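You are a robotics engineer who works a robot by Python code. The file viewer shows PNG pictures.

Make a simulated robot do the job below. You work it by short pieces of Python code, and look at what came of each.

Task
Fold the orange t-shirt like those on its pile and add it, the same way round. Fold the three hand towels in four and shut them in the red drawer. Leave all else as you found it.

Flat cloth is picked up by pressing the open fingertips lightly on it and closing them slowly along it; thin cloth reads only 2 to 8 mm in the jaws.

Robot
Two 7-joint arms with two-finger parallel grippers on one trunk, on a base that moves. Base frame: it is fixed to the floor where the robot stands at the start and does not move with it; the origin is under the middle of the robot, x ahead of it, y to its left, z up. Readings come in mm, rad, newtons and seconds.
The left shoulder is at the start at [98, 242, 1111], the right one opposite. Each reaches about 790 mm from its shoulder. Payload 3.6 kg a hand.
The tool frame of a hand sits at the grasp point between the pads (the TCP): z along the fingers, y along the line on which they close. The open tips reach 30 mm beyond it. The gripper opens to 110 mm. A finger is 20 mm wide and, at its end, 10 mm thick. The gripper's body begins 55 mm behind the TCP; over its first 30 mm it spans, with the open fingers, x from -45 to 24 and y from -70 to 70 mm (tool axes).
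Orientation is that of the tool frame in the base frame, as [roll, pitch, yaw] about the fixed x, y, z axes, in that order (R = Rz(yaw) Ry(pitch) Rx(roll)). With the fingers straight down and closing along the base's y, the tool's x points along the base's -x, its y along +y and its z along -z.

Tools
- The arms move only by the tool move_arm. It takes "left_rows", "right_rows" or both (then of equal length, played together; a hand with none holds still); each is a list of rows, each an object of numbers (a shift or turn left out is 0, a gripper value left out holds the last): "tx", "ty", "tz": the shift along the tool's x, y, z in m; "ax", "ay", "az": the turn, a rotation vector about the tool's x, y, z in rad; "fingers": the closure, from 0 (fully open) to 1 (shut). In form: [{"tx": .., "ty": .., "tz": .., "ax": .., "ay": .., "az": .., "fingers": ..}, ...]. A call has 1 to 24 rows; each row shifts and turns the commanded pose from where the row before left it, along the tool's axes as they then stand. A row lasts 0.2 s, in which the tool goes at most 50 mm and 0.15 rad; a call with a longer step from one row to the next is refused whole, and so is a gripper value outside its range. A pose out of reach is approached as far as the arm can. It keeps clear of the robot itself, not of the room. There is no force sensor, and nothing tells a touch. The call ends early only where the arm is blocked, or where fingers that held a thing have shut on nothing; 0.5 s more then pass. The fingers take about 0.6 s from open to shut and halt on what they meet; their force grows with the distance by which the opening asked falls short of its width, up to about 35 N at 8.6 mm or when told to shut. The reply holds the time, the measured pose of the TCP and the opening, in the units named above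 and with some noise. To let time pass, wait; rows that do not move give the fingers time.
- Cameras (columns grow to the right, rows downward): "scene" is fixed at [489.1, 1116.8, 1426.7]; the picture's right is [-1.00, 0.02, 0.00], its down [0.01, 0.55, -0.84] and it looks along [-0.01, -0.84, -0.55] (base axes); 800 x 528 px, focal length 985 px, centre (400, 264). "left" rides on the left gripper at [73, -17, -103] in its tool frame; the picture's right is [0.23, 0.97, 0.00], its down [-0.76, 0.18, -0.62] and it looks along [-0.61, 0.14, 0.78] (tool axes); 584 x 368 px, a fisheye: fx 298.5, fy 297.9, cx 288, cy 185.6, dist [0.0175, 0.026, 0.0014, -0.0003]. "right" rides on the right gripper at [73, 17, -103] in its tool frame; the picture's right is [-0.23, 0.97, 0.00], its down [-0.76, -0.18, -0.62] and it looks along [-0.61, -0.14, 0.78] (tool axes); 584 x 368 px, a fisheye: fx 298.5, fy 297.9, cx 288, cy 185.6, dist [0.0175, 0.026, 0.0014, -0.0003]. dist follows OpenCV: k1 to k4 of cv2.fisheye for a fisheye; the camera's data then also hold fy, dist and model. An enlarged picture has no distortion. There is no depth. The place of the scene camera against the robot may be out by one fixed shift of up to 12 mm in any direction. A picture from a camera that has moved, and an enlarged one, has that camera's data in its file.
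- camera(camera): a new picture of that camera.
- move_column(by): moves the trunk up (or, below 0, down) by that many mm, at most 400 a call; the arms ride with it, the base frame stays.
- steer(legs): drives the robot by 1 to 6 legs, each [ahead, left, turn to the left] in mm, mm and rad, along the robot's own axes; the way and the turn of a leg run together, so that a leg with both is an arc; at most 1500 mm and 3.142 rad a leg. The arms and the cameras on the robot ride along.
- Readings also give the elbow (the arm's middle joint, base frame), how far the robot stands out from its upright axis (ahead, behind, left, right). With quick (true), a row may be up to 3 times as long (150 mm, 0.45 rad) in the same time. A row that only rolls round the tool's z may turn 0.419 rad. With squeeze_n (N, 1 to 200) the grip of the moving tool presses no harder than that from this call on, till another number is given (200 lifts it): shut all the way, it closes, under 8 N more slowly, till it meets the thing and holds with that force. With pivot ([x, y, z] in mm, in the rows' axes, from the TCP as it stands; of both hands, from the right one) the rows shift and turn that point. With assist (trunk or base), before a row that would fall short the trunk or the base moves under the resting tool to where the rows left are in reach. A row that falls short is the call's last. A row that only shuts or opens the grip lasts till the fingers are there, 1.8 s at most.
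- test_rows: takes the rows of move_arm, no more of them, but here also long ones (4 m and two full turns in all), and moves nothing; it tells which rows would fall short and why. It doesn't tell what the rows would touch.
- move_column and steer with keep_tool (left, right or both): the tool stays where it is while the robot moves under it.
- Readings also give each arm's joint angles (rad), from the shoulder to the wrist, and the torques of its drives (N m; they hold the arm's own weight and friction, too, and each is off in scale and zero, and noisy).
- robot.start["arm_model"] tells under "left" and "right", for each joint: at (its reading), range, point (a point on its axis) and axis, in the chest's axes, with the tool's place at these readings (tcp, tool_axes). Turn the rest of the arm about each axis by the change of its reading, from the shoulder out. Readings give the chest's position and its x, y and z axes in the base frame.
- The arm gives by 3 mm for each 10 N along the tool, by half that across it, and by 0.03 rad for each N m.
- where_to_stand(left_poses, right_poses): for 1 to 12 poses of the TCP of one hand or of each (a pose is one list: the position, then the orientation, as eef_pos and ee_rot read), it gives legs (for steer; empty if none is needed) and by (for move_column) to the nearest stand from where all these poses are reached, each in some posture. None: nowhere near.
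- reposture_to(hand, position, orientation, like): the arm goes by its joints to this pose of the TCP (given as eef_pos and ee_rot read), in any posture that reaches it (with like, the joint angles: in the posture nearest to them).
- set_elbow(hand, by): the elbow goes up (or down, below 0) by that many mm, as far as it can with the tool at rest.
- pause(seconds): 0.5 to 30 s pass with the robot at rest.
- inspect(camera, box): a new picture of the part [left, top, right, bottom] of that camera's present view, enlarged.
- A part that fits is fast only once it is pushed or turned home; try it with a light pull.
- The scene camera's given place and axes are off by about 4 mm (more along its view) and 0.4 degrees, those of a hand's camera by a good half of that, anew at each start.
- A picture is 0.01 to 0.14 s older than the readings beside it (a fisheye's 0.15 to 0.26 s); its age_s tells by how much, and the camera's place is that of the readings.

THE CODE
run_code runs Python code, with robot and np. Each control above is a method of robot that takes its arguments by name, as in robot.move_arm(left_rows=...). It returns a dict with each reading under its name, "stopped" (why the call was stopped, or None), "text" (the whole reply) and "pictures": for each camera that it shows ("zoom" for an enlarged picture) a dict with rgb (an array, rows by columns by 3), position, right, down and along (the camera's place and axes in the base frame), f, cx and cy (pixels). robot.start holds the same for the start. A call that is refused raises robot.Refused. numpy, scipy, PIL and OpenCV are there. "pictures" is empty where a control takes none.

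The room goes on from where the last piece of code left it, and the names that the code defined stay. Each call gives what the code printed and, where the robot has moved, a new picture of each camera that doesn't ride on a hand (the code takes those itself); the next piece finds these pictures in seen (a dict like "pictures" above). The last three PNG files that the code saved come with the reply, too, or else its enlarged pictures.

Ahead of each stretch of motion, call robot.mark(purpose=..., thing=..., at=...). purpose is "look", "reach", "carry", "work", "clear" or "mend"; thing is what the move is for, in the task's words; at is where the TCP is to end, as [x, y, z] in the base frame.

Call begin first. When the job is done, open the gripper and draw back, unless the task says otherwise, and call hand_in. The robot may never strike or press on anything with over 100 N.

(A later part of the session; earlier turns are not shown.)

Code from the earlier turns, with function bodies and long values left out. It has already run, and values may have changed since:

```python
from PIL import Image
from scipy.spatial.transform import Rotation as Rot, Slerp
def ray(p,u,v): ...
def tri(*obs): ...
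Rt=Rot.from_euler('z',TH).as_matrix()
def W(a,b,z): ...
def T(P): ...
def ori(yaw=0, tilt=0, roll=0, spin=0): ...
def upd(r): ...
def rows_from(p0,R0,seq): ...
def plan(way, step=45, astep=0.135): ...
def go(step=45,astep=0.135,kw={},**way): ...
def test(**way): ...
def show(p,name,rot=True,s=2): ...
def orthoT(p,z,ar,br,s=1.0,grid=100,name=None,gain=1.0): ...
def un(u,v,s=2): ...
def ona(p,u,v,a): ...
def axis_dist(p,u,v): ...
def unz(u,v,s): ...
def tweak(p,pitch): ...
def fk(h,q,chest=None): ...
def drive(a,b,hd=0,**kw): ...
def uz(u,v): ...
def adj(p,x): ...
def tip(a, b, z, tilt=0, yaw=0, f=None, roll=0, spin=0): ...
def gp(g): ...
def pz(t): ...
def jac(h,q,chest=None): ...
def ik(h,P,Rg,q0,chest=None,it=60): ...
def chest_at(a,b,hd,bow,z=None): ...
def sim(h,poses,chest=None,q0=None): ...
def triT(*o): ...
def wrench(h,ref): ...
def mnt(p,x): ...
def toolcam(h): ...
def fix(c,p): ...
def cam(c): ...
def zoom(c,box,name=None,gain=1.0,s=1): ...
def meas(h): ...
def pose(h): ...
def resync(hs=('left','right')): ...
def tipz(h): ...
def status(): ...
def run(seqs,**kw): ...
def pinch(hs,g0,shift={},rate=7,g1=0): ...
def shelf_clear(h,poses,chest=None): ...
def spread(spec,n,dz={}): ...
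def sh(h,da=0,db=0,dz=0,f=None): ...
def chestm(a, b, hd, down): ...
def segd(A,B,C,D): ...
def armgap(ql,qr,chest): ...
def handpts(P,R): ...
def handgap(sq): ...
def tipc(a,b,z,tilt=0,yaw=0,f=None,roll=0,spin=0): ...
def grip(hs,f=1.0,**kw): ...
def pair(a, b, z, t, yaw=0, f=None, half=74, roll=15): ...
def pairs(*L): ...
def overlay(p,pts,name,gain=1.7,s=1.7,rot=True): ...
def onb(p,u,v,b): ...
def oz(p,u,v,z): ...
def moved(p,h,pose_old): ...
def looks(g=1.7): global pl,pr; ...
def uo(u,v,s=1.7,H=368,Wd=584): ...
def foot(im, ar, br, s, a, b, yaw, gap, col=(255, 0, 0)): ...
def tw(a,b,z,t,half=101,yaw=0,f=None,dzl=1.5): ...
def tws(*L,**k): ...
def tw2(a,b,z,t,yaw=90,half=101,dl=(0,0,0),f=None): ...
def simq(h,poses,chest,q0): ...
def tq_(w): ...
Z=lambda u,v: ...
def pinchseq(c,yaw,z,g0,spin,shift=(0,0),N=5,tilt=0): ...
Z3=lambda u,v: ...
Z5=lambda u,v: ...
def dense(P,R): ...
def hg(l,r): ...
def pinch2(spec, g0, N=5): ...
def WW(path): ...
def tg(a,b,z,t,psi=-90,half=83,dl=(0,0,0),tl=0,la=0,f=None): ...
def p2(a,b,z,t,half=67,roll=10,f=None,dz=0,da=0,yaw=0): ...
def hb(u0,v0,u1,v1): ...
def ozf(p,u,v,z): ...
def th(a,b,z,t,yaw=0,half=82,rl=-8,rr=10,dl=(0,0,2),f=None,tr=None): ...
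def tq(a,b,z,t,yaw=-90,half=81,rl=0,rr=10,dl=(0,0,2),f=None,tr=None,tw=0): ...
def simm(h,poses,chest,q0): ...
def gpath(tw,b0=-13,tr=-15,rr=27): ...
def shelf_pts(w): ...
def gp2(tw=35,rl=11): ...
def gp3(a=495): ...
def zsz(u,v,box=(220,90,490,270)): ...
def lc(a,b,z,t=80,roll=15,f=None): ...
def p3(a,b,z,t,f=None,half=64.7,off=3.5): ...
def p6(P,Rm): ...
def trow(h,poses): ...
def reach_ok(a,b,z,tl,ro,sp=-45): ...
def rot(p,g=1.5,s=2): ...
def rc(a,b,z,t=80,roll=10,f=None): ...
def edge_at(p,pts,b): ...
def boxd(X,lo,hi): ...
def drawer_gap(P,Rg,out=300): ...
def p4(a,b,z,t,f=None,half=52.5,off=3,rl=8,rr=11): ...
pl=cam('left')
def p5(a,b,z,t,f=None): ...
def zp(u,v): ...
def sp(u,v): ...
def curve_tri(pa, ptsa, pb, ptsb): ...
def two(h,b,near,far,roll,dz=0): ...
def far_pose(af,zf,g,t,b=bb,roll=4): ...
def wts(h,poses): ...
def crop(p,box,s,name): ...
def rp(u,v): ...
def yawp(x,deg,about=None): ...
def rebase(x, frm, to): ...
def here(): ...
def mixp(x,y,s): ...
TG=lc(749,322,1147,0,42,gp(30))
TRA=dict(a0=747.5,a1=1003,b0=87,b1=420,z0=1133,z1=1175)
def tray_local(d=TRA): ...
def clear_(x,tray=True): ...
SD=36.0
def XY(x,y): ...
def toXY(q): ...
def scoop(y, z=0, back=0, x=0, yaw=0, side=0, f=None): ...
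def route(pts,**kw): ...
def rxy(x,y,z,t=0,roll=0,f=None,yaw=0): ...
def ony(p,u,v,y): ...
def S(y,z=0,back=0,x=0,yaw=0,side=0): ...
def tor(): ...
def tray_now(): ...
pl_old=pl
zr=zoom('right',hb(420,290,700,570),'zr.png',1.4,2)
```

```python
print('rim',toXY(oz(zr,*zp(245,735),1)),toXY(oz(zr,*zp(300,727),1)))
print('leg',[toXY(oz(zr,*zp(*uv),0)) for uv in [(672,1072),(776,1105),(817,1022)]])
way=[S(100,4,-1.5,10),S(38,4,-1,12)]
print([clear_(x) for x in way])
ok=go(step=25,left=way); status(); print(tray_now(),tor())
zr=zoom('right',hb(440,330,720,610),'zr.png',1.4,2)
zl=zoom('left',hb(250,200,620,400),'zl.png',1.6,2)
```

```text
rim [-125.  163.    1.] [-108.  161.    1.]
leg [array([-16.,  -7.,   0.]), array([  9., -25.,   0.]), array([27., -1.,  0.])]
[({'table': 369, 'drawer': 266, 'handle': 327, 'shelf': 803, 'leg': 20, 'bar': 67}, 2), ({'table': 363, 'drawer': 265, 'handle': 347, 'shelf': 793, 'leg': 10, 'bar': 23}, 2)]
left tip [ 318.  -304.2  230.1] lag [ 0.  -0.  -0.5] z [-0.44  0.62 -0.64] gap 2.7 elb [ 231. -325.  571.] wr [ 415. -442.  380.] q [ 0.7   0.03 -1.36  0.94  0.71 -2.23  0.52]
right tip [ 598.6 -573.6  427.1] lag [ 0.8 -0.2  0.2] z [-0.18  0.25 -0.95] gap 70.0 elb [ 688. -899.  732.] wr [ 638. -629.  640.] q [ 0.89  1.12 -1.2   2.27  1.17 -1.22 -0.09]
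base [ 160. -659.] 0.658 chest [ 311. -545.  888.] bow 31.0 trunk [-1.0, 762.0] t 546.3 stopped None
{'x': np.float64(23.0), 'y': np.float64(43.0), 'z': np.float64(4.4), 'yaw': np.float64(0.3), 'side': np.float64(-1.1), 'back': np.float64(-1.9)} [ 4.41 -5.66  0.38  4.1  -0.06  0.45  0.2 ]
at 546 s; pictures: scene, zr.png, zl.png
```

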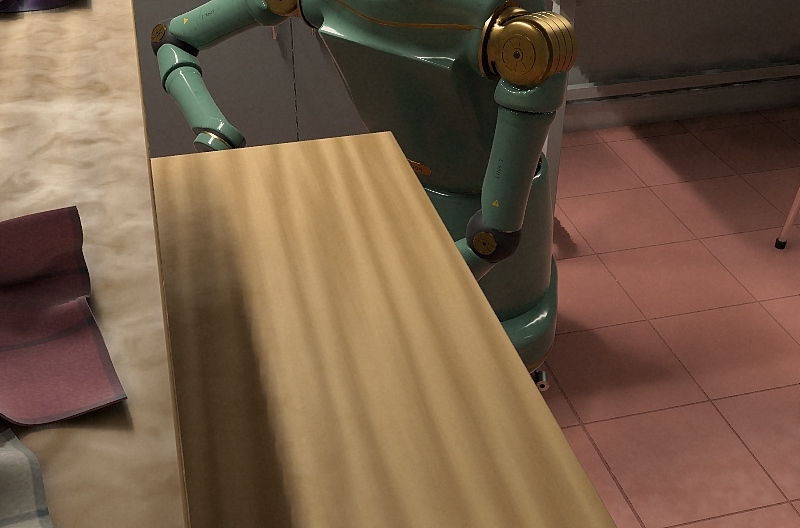

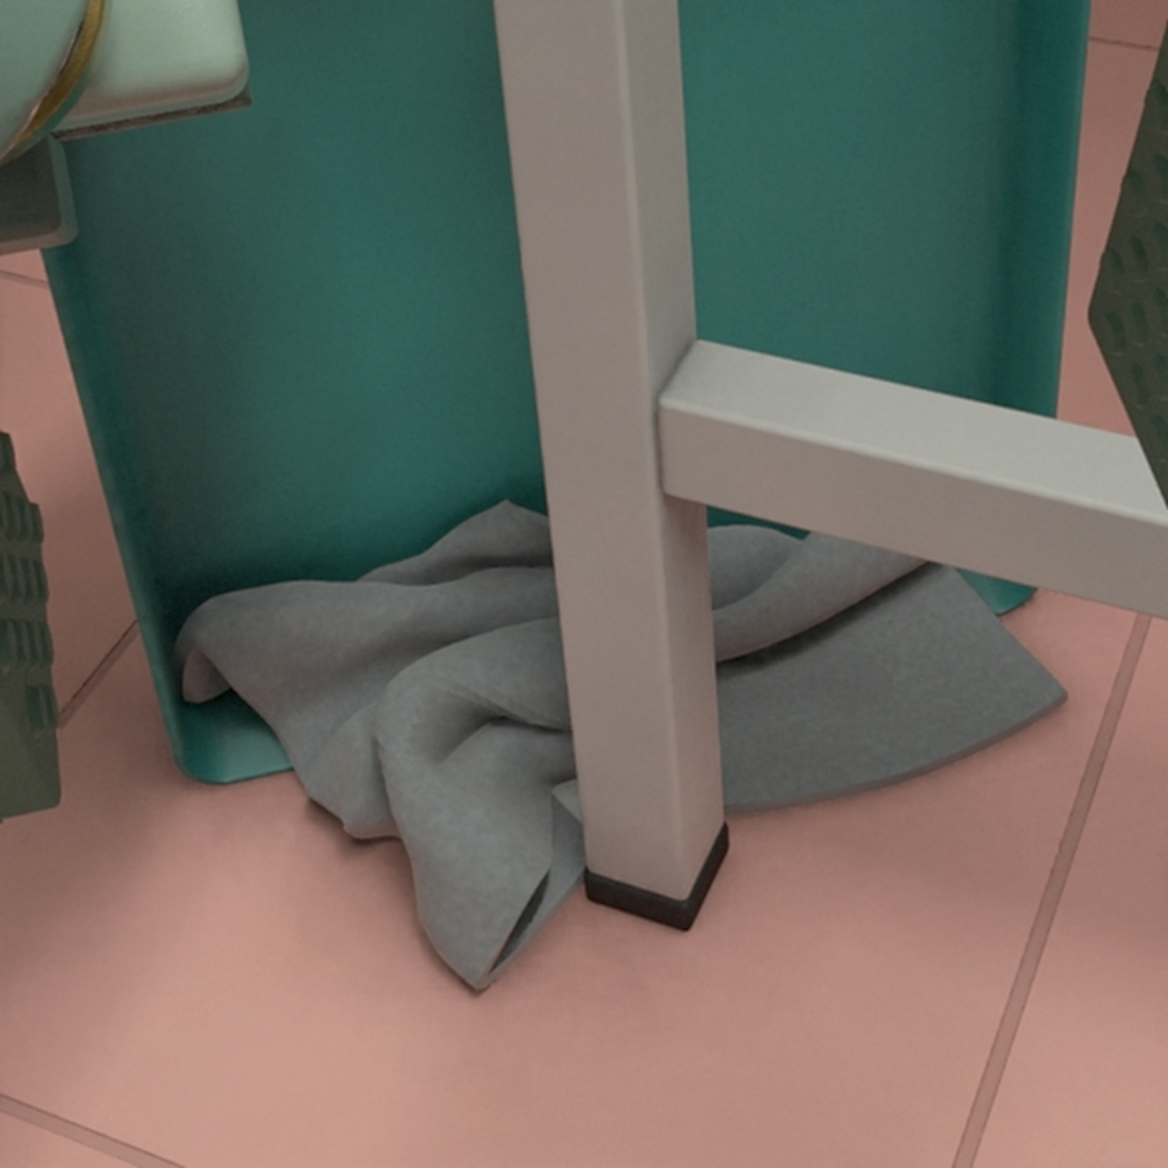

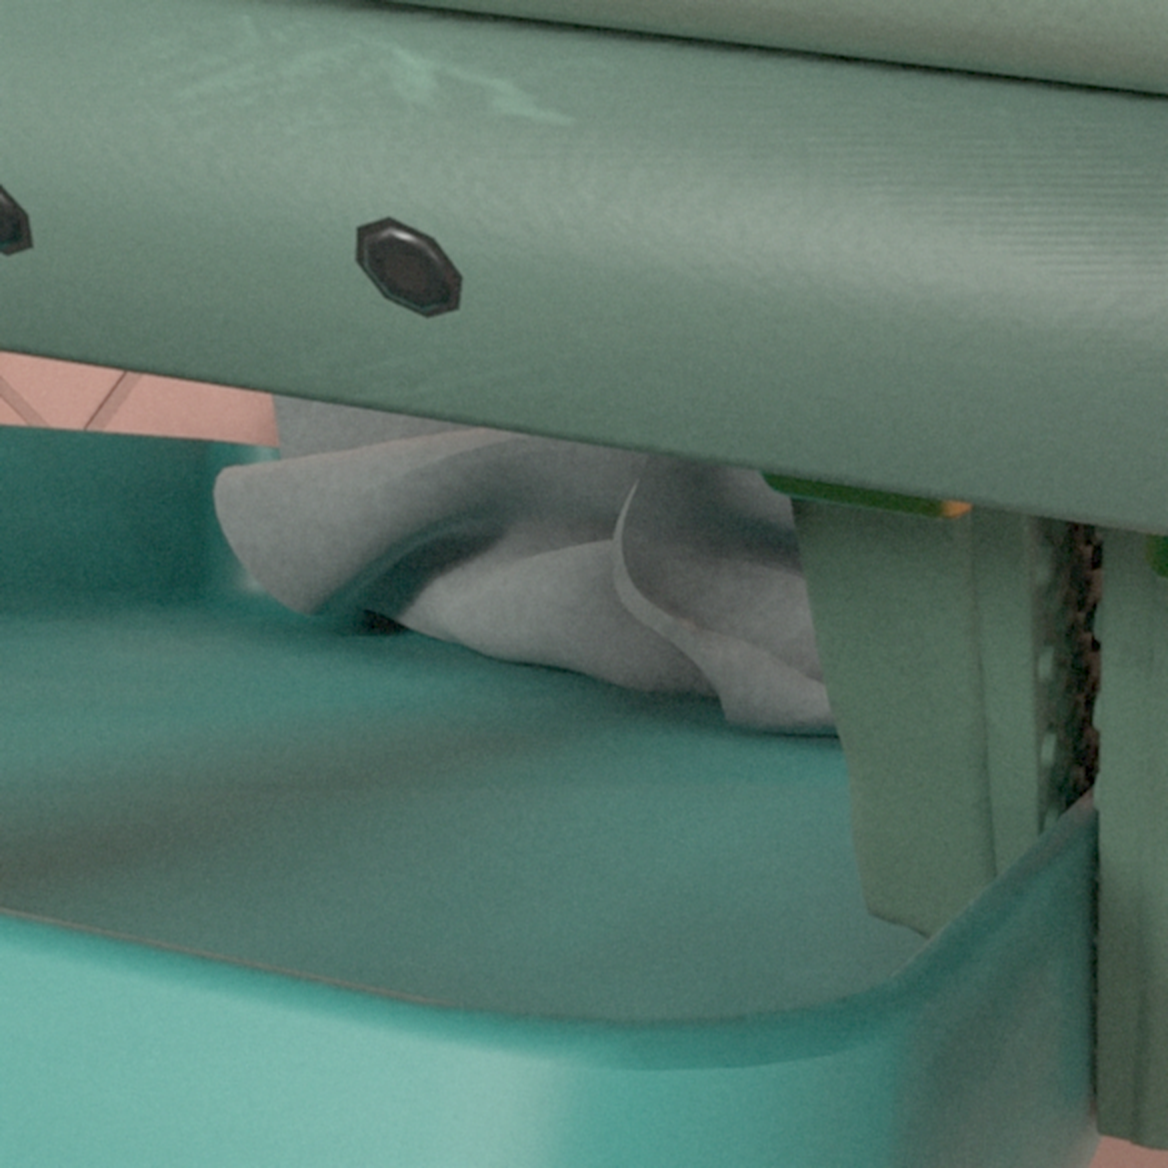

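```python
r1=toXY(oz(zr,*zp(215,782),1)); r2=toXY(oz(zr,*zp(1010,612),1)); print('rim',r1,r2)
legc=toXY(oz(zr,*zp(690,931),0)); print('leg far corner',legc,'-> near corner y',legc[1]+42)
gap=(r1[1]+r2[1])/2-(legc[1]+42); print('gap',gap)
yl=43-gap+7; print(yl)
way=[S(yl,4.5,1,12),S(yl,22,20,12),S(yl,60,45,12),S(yl+4,115,68,12)]
sim('left',way); print([clear_(x) for x in way]); print(trow('left',way))
```

```text
rim [-115.   64.    1.] [135.  63.   1.]
leg far corner [ 10. -26.   0.] -> near corner y 16.0
gap 47.5
2.5
left [ 347. -344.  258.] err 0 worst 0 q [ 0.7  -0.01 -1.38  0.92  0.71 -2.2   0.5 ] elb [ 241. -335.  572.] wr [ 427. -458.  387.] d 563.0
left [ 299. -278.  258.] err 0 worst 0 q [ 0.72  0.46 -1.41  1.47  0.71 -1.84  0.31] elb [ 152. -219.  592.] wr [ 349. -351.  426.] d 485.0
left [ 245. -203.  235.] err 0 worst 0 q [ 0.78  0.84 -1.49  1.5   0.65 -0.9  -0.16] elb [  91. -140.  656.] wr [ 249. -212.  424.] d 478.0
left [ 212. -155.  204.] err 0 worst 0 q [ 0.76  0.85 -1.46  1.03  2.14 -0.41 -1.96] elb [  88. -141.  657.] wr [ 172. -104.  382.] d 551.0
[({'table': 361, 'drawer': 267, 'handle': 356, 'shelf': 789, 'leg': 0, 'bar': 0}, 2), ({'table': 376, 'drawer': 275, 'handle': 318, 'shelf': 809, 'leg': 0, 'bar': 21}, 6), ({'table': 417, 'drawer': 313, 'handle': 350, 'shelf': 868, 'leg': 0, 'bar': 22}, 29), ({'table': 451, 'drawer': 351, 'handle': 378, 'shelf': 915, 'leg': 0, 'bar': 0}, 75)]
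every row is in reach
at 546 s; pictures: scene
```

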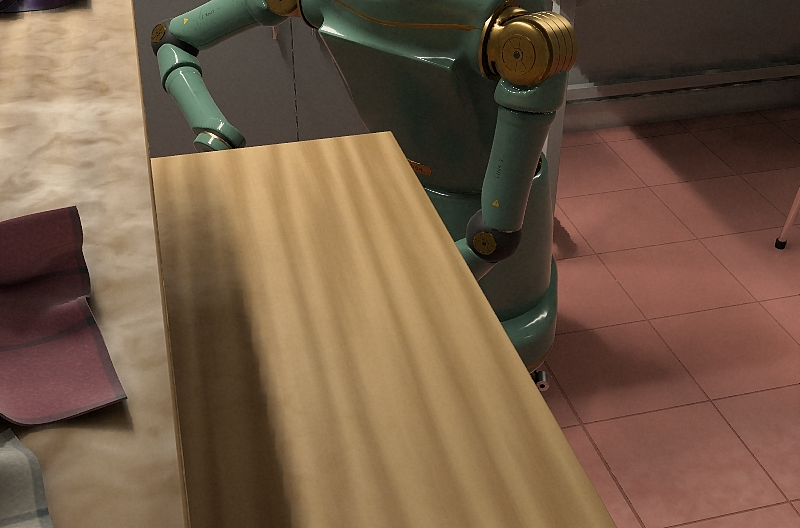

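```python
ok=go(step=14,astep=0.08,left=[S(8,4.5,2,12),S(6,14,12,12)]); status(); print(tray_now(),tor())
zr=zoom('right',hb(440,330,720,610),'zr.png',1.4,2)
zl=zoom('left',hb(250,200,620,400),'zl.png',1.6,2)
```

```text
left tip [ 307.3 -288.7  230.7] lag [ 1.  -0.7  0.1] z [-0.34  0.48 -0.81] gap 2.7 elb [ 179. -264.  575.] wr [ 381. -395.  415.] q [ 0.69  0.29 -1.36  1.32  0.72 -2.06  0.41]
right tip [ 598.5 -573.8  426.8] lag [ 0.8 -0.4 -0.1] z [-0.18  0.25 -0.95] gap 70.0 elb [ 688. -899.  732.] wr [ 638. -629.  639.] q [ 0.89  1.12 -1.2   2.27  1.17 -1.22 -0.09]
base [ 161. -659.] 0.658 chest [ 311. -545.  888.] bow 31.0 trunk [-1.0, 762.0] t 548.1 stopped None
{'x': np.float64(22.0), 'y': np.float64(5.0), 'z': np.float64(14.6), 'yaw': np.float64(0.3), 'side': np.float64(-0.9), 'back': np.float64(12.1)} [ 3.53 -2.78  1.12  3.62 -0.3   0.01  0.25]
at 548 s; pictures: scene, zr.png, zl.png
```

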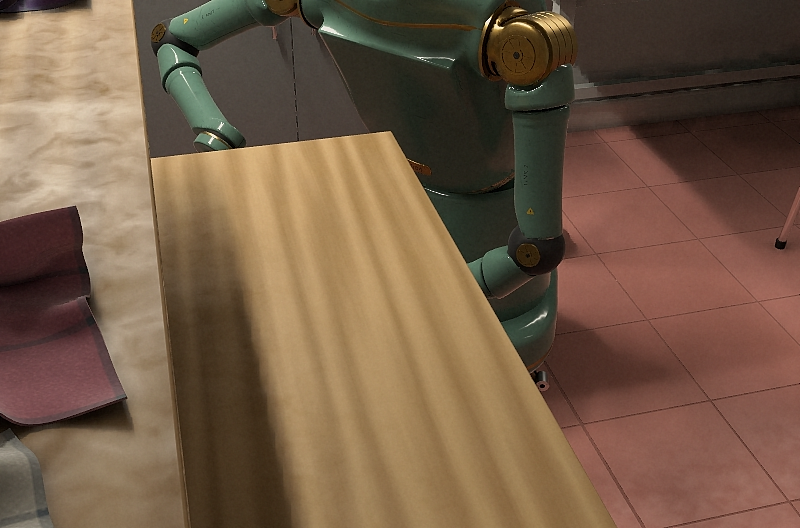

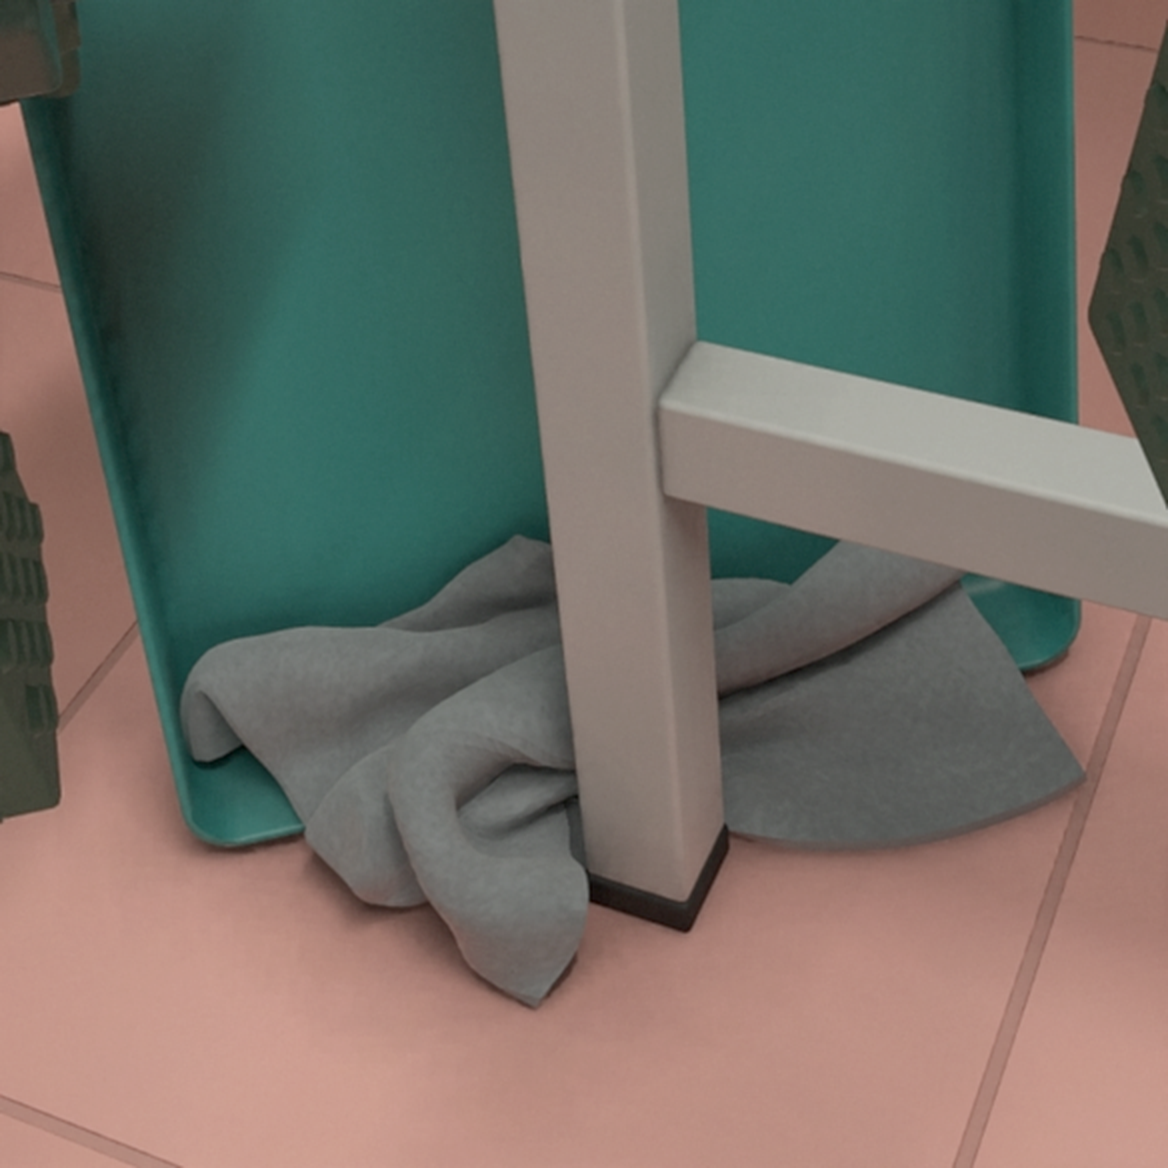

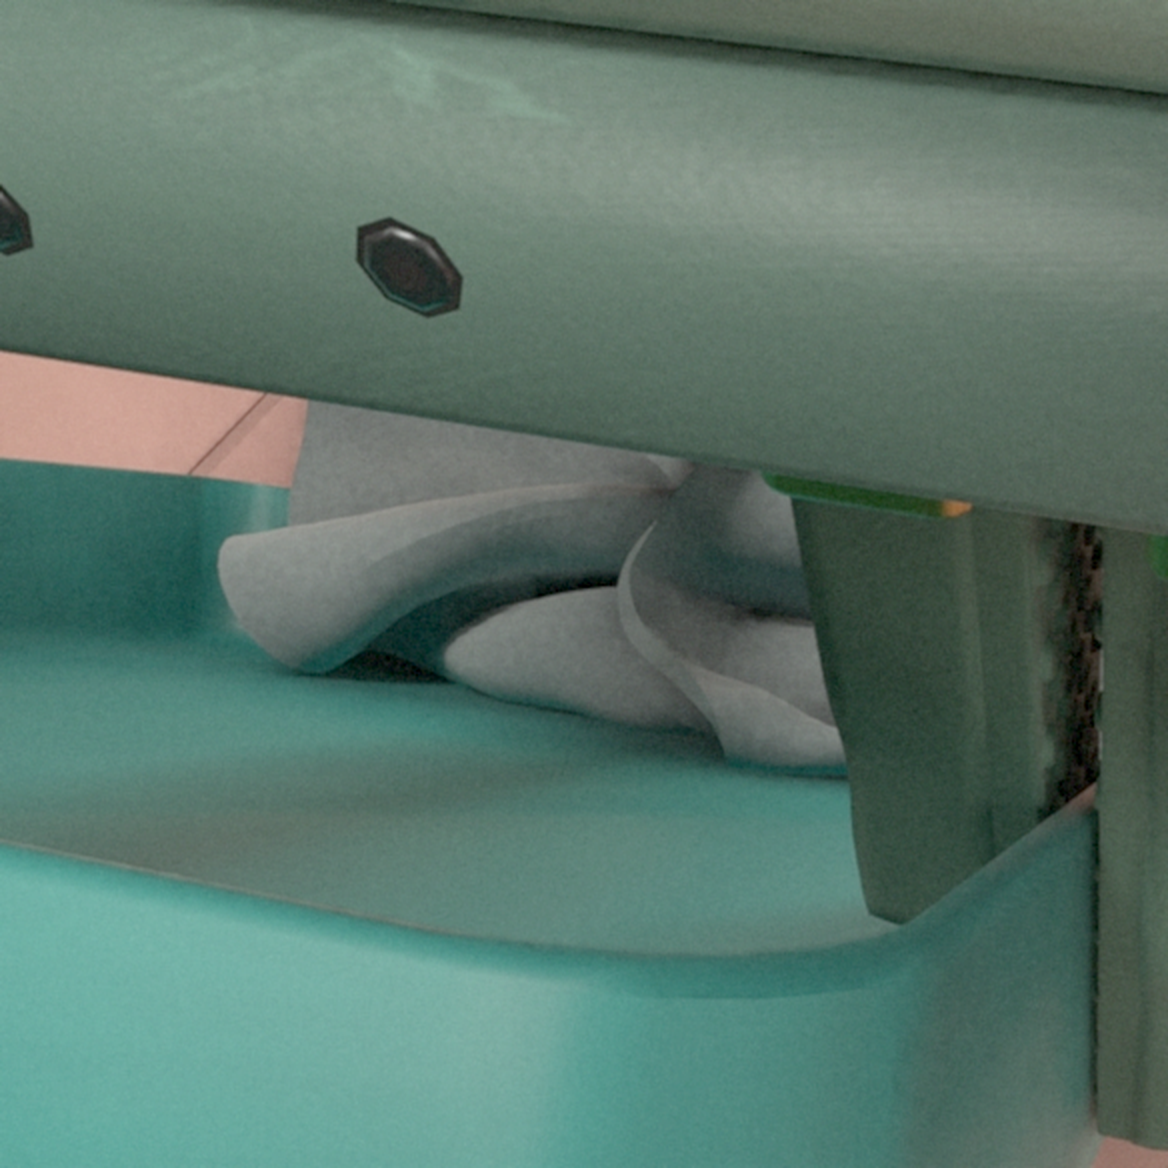

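```python
def inhand(p,uv,b):
    # point of the tray's frame (shelf coordinates) seen at uv, on the plane b=const
    o,d=ray(p,*uv); P,R=meas('left'); Q=TG[1]@R.T
    o=T(TG[0]+Q@(o-P)); d=T(Q@d); return (o+d*(b-o[1])/d[1]).round(1)
for uv in [(195,474),(280,484)]: print('lip',inhand(zl,zp(*uv),90))
for uv in [(5,845),(300,905),(480,940)]: print('heel',inhand(zl,zp(*uv),418))
```

```text
lip [1026.4   90.  1167.7]
lip [1002.7   90.  1168.6]
heel [ 780.1  418.  1179.2]
heel [ 768.2  418.  1179.2]
heel [ 761.3  418.  1179.2]
at 548 s; pictures: none, as the robot has not moved
```

```python
way=[S(3,35,32,12),S(2,75,57,12)]
robot.mark(purpose='mend',thing='grey hand towel on the floor',at=[float(x) for x in way[-1][0]])
ok=go(step=25,astep=0.09,left=way); status(); print(tray_now(),tor())
zr=zoom('right',hb(420,290,720,590),'zr.png',1.4,2)
zl=zoom('left',hb(250,200,620,400),'zl.png',1.6,2)
```

```text
left tip [ 230.4 -179.9  174.6] lag [ 0.6  0.1 -1.8] z [ 0.1  -0.11 -0.99] gap 2.7 elb [  99. -132.  661.] wr [ 207. -156.  394.] q [ 0.85  0.85 -1.63  1.25  0.93 -0.4  -0.65]
right tip [ 598.4 -573.6  427. ] lag [ 0.7 -0.2  0.1] z [-0.18  0.25 -0.95] gap 70.0 elb [ 688. -899.  732.] wr [ 638. -629.  640.] q [ 0.89  1.12 -1.2   2.27  1.17 -1.22 -0.09]
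base [ 160. -659.] 0.658 chest [ 311. -544.  888.] bow 31.0 trunk [-1.0, 762.0] t 550.3 stopped None
{'x': np.float64(23.0), 'y': np.float64(3.0), 'z': np.float64(71.8), 'yaw': np.float64(0.3), 'side': np.float64(-0.8), 'back': np.float64(56.6)} [ 5.25  6.98  2.63  1.95 -0.11  0.45 -0.01]
at 550 s; pictures: scene, zr.png, zl.png
```

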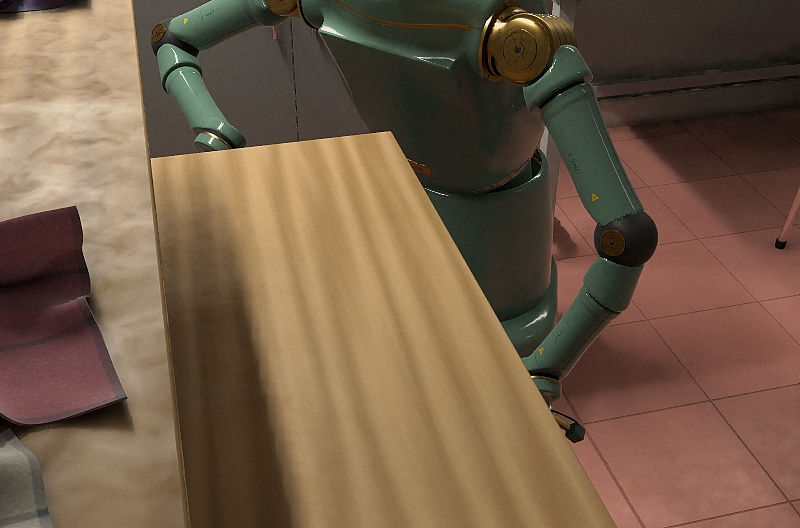

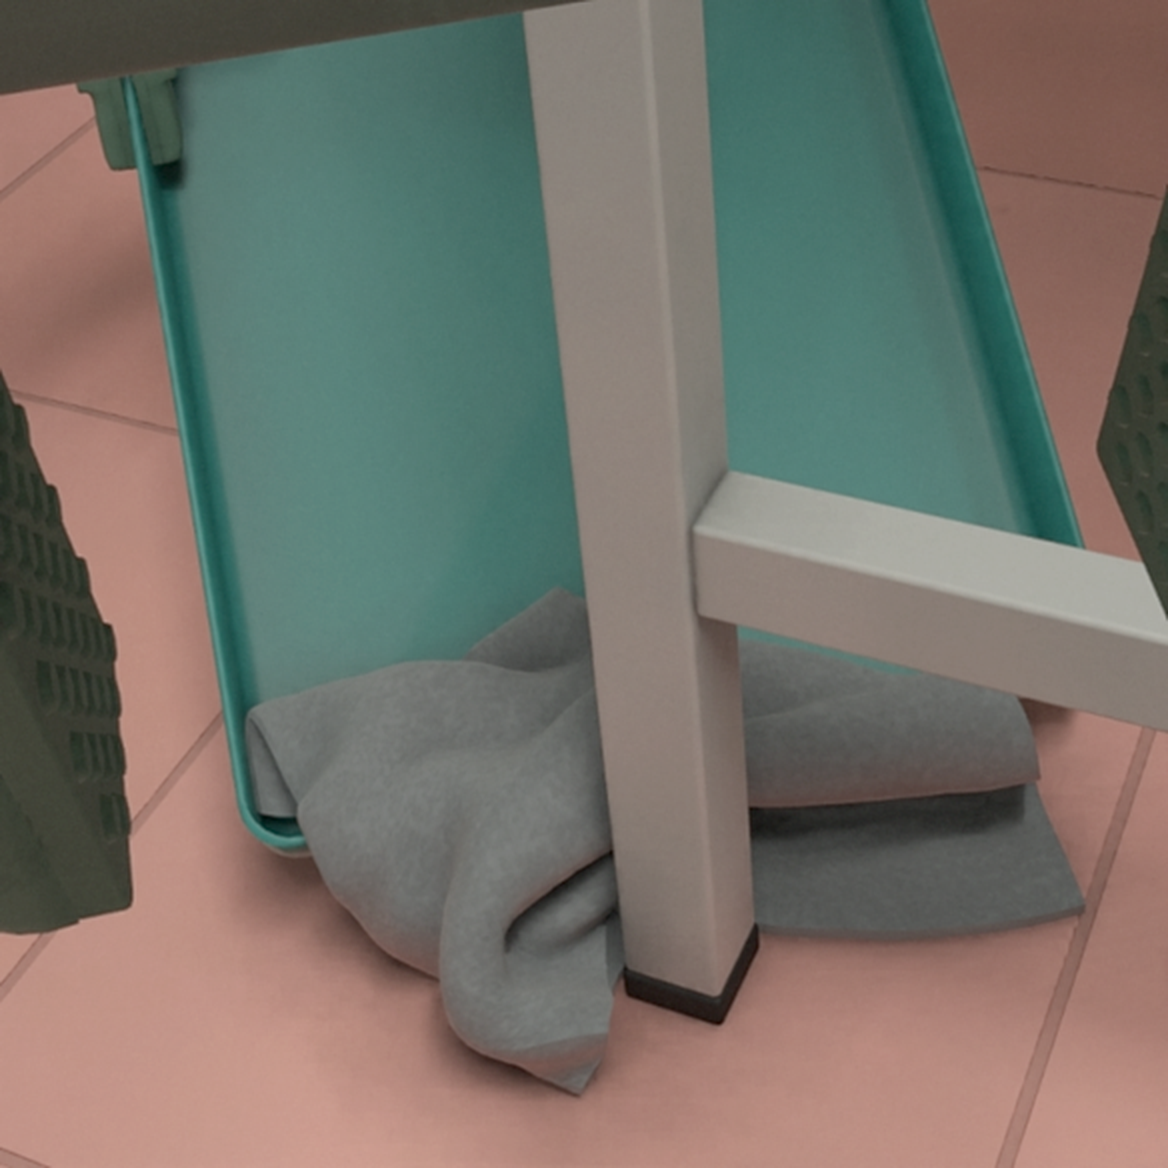

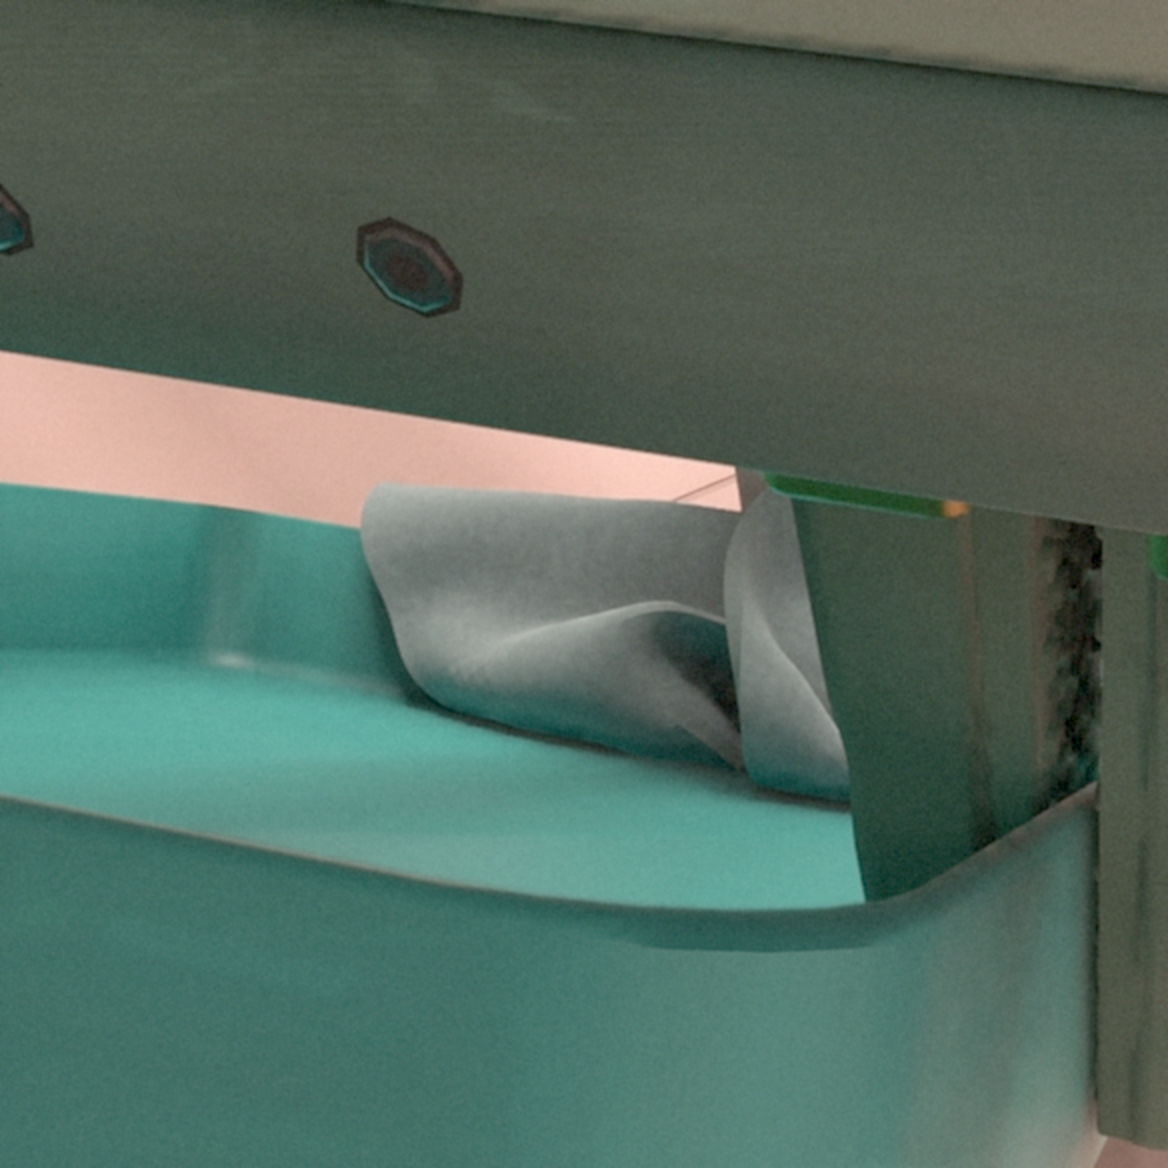

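```python
way=[S(12,105,72,12),S(32,175,88,12)]
sim('left',way); print(trow('left',way))
robot.mark(purpose='mend',thing='grey hand towel on the floor',at=[float(x) for x in way[-1][0]])
ok=go(step=18,astep=0.06,left=way); status(); print(tray_now(),tor())
looks(1.4)
zr=zoom('right',hb(420,260,720,560),'zr.png',1.4,2)
```

```text
left [ 205. -146.  177.] err 0 worst 0 q [ 0.68  0.66 -1.16  0.63  2.37 -0.7  -2.29] elb [ 110. -180.  620.] wr [158. -85. 350.] d 588.0
left [ 188. -121.  177.] err 44 worst 44 q [ 0.74  0.51 -1.    0.15  2.72 -1.32 -2.49] elb [ 153. -195.  604.] wr [118. -54. 353.] d 603.0
left hand would fall short: row 2 (row 2: the arm is stretched; short by 23.0 mm and 0.209 rad; no clear posture reaches the last pose from here; with assist the robot looks for a place from which the rows are in reach)
STOP None {'left': 23.3}
time_s: 553.9
left_eef_pos: [228.1, -89.3, 175.1]
left_ee_rot: [3.126, 0.49, 2.426]
left_finger_gap: 2.7
left_joint angles: [0.826, 0.485, -1.82, 0.182, -0.316, 0.974, 0.019]
left_joint torques: [6.26, 6.57, 0.96, -3.04, 0.41, 0.73, -0.17]
left_elbow: [203.9, -158.9, 600.0]
left hand out of reach, approached as far as the arm can: row 7 (row 7: the arm is stretched; short by 4.0 mm and 0.035 rad)
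right_eef_pos: [722.0, -425.2, 458.4]
right_ee_rot: [-3.142, 0.312, -0.707]
right_finger_gap: 70.0
r
left tip [ 209.8 -150.9  143.9] lag [0. 0. 0.] z [ 0.29 -0.37 -0.88] gap 2.7 elb [ 162. -202.  600.] wr [147. -69. 343.] q [ 0.83  0.48 -1.82  0.18 -0.32  0.97  0.02]
right tip [ 598.4 -573.5  426.8] lag [ 0.6 -0.  -0.1] z [-0.18  0.25 -0.95] gap 70.0 elb [ 687. -899.  732.] wr [ 638. -629.  639.] q [ 0.89  1.12 -1.2   2.27  1.17 -1.22 -0.09]
base [ 160. -659.] 0.658 chest [ 311. -545.  889.] bow 30.9 trunk [-1.0, 762.0] t 553.9 stopped None
{'x': np.float64(21.0), 'y': np.float64(15.0), 'z': np.float64(121.0), 'yaw': np.float64(0.0), 'side': np.float64(-0.8), 'back': np.float64(76.1)} [ 6.26  6.57  0.96 -3.04  0.41  0.73 -0.17]
at 555 s; pictures: scene, l.png, r.png, zr.png
```

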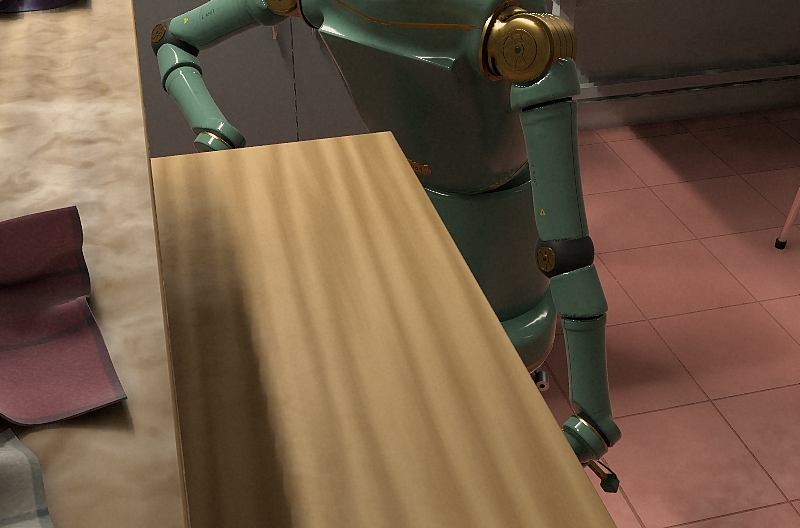

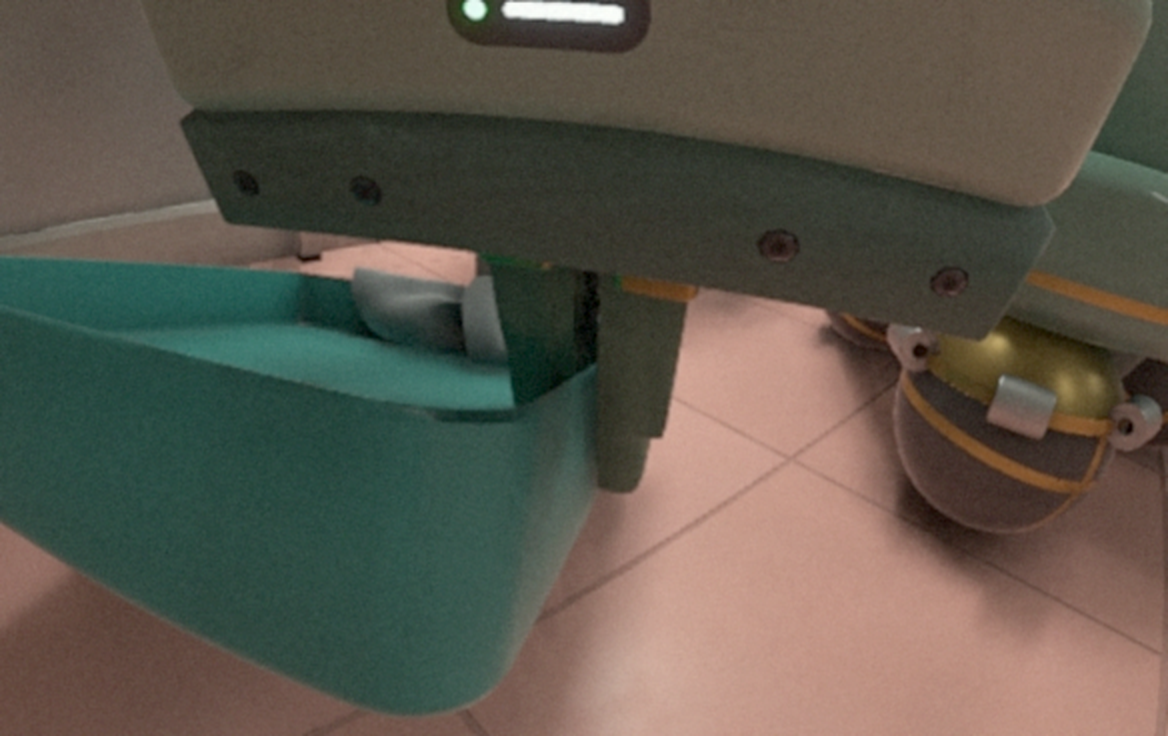

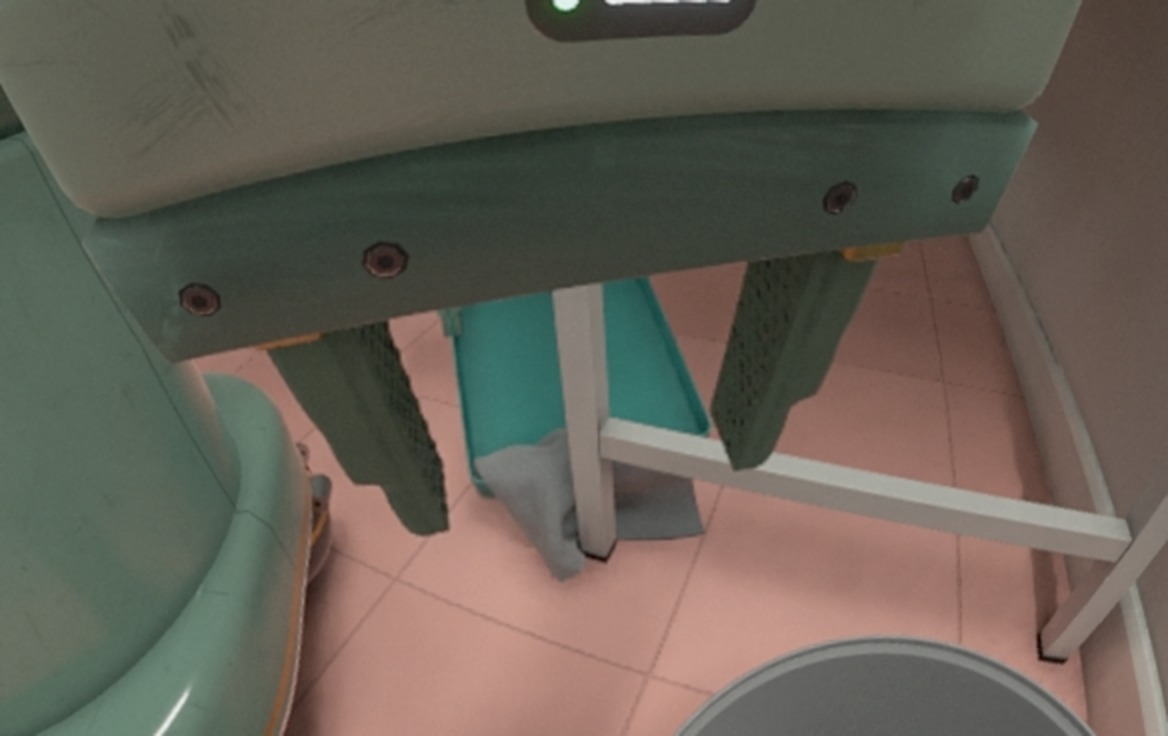

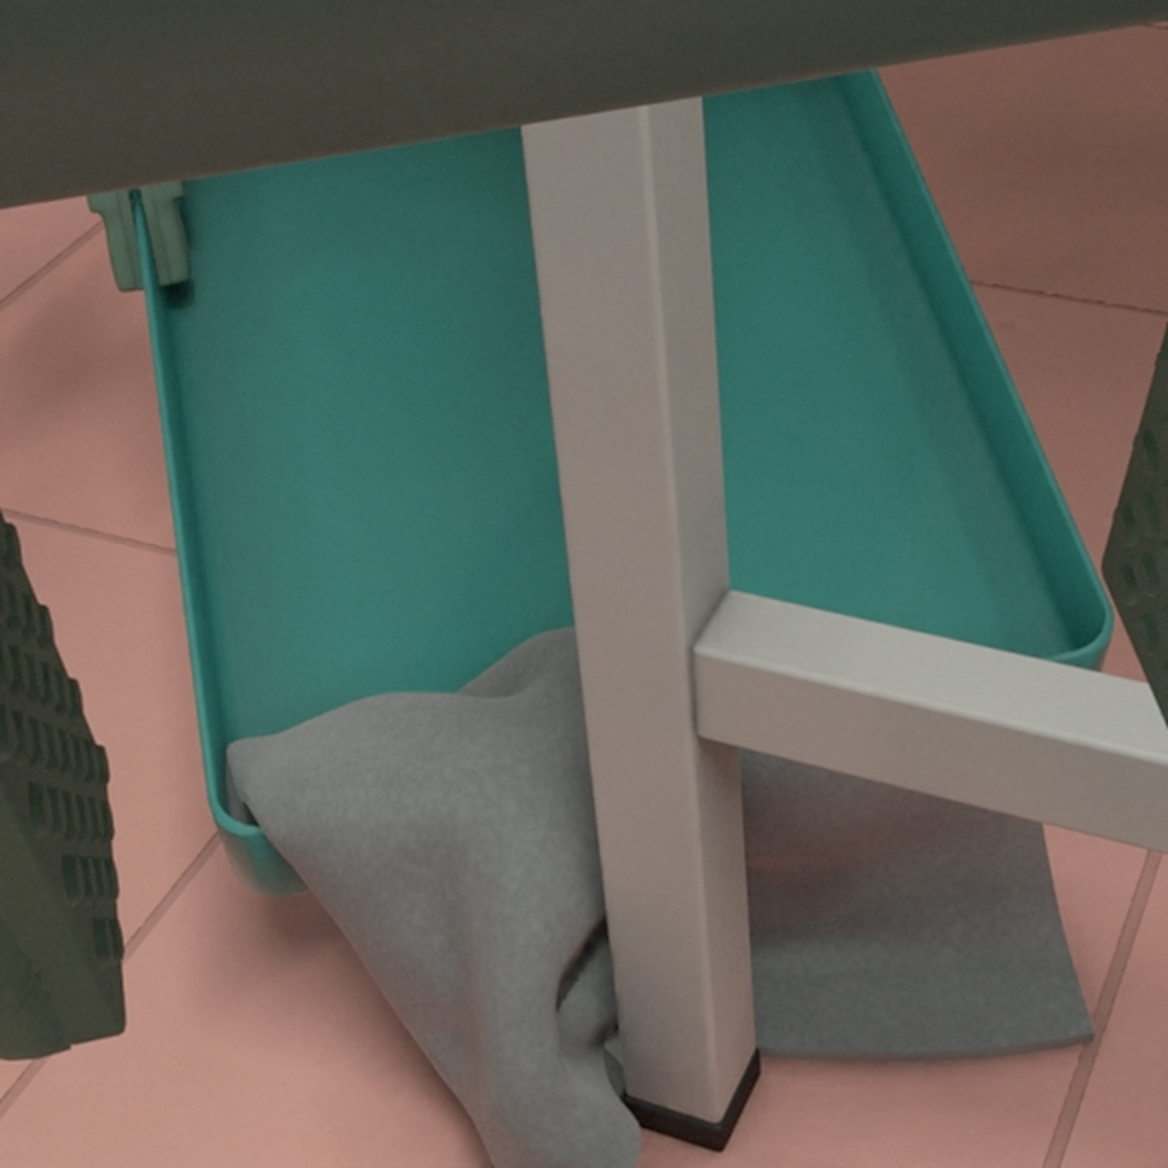

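```python
way=[S(24,150,77,12),S(45,215,84,12),S(60,300,92,12)]
sim('left',way); t=trow('left',way); print(t); assert 'every row' in t
robot.mark(purpose='mend',thing='grey hand towel on the floor',at=[float(x) for x in way[-1][0]])
ok=go(step=16,astep=0.05,left=way[:2]); status(); print(tray_now(),tor())
looks(1.4)
zr=zoom('right',hb(420,260,760,600),'zr.png',1.4,2)
```

```text
left [ 195. -132.  200.] err 12 worst 12 q [ 0.82  0.46 -1.84  0.04 -0.35  1.15 -0.04] elb [ 166. -209.  596.] wr [138. -50. 356.] d 601.0
left [ 181. -111.  234.] err 9 worst 11 q [ 0.84  0.54 -1.86  0.04 -0.38  1.39 -0.15] elb [ 152. -190.  607.] wr [112. -15. 380.] d 601.0
left [172. -98. 284.] err 15 worst 15 q [ 0.86  0.62 -1.9   0.04 -0.43  1.68 -0.28] elb [ 140. -171.  620.] wr [ 90.  19. 407.] d 601.0
every row is in reach
left tip [ 192.2 -124.8  205. ] lag [0.6 0.3 0.7] z [ 0.36 -0.47 -0.8 ] gap 2.7 elb [ 115. -131.  656.] wr [112. -20. 389.] q [ 0.92  0.8  -1.85  0.61 -0.31  1.02 -0.02]
right tip [ 598.3 -573.6  426.9] lag [ 0.6 -0.1 -0. ] z [-0.18  0.25 -0.95] gap 70.0 elb [ 688. -899.  732.] wr [ 638. -629.  640.] q [ 0.89  1.12 -1.2   2.27  1.17 -1.22 -0.09]
base [ 161. -659.] 0.658 chest [ 311. -544.  888.] bow 31.0 trunk [-2.0, 761.0] t 556.1 stopped None
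{'x': np.float64(22.0), 'y': np.float64(45.0), 'z': np.float64(218.5), 'yaw': np.float64(0.1), 'side': np.float64(-1.0), 'back': np.float64(84.5)} [ 6.39  9.6   1.09 -2.29  0.33  0.89 -0.14]
at 557 s; pictures: scene, l.png, r.png, zr.png
```

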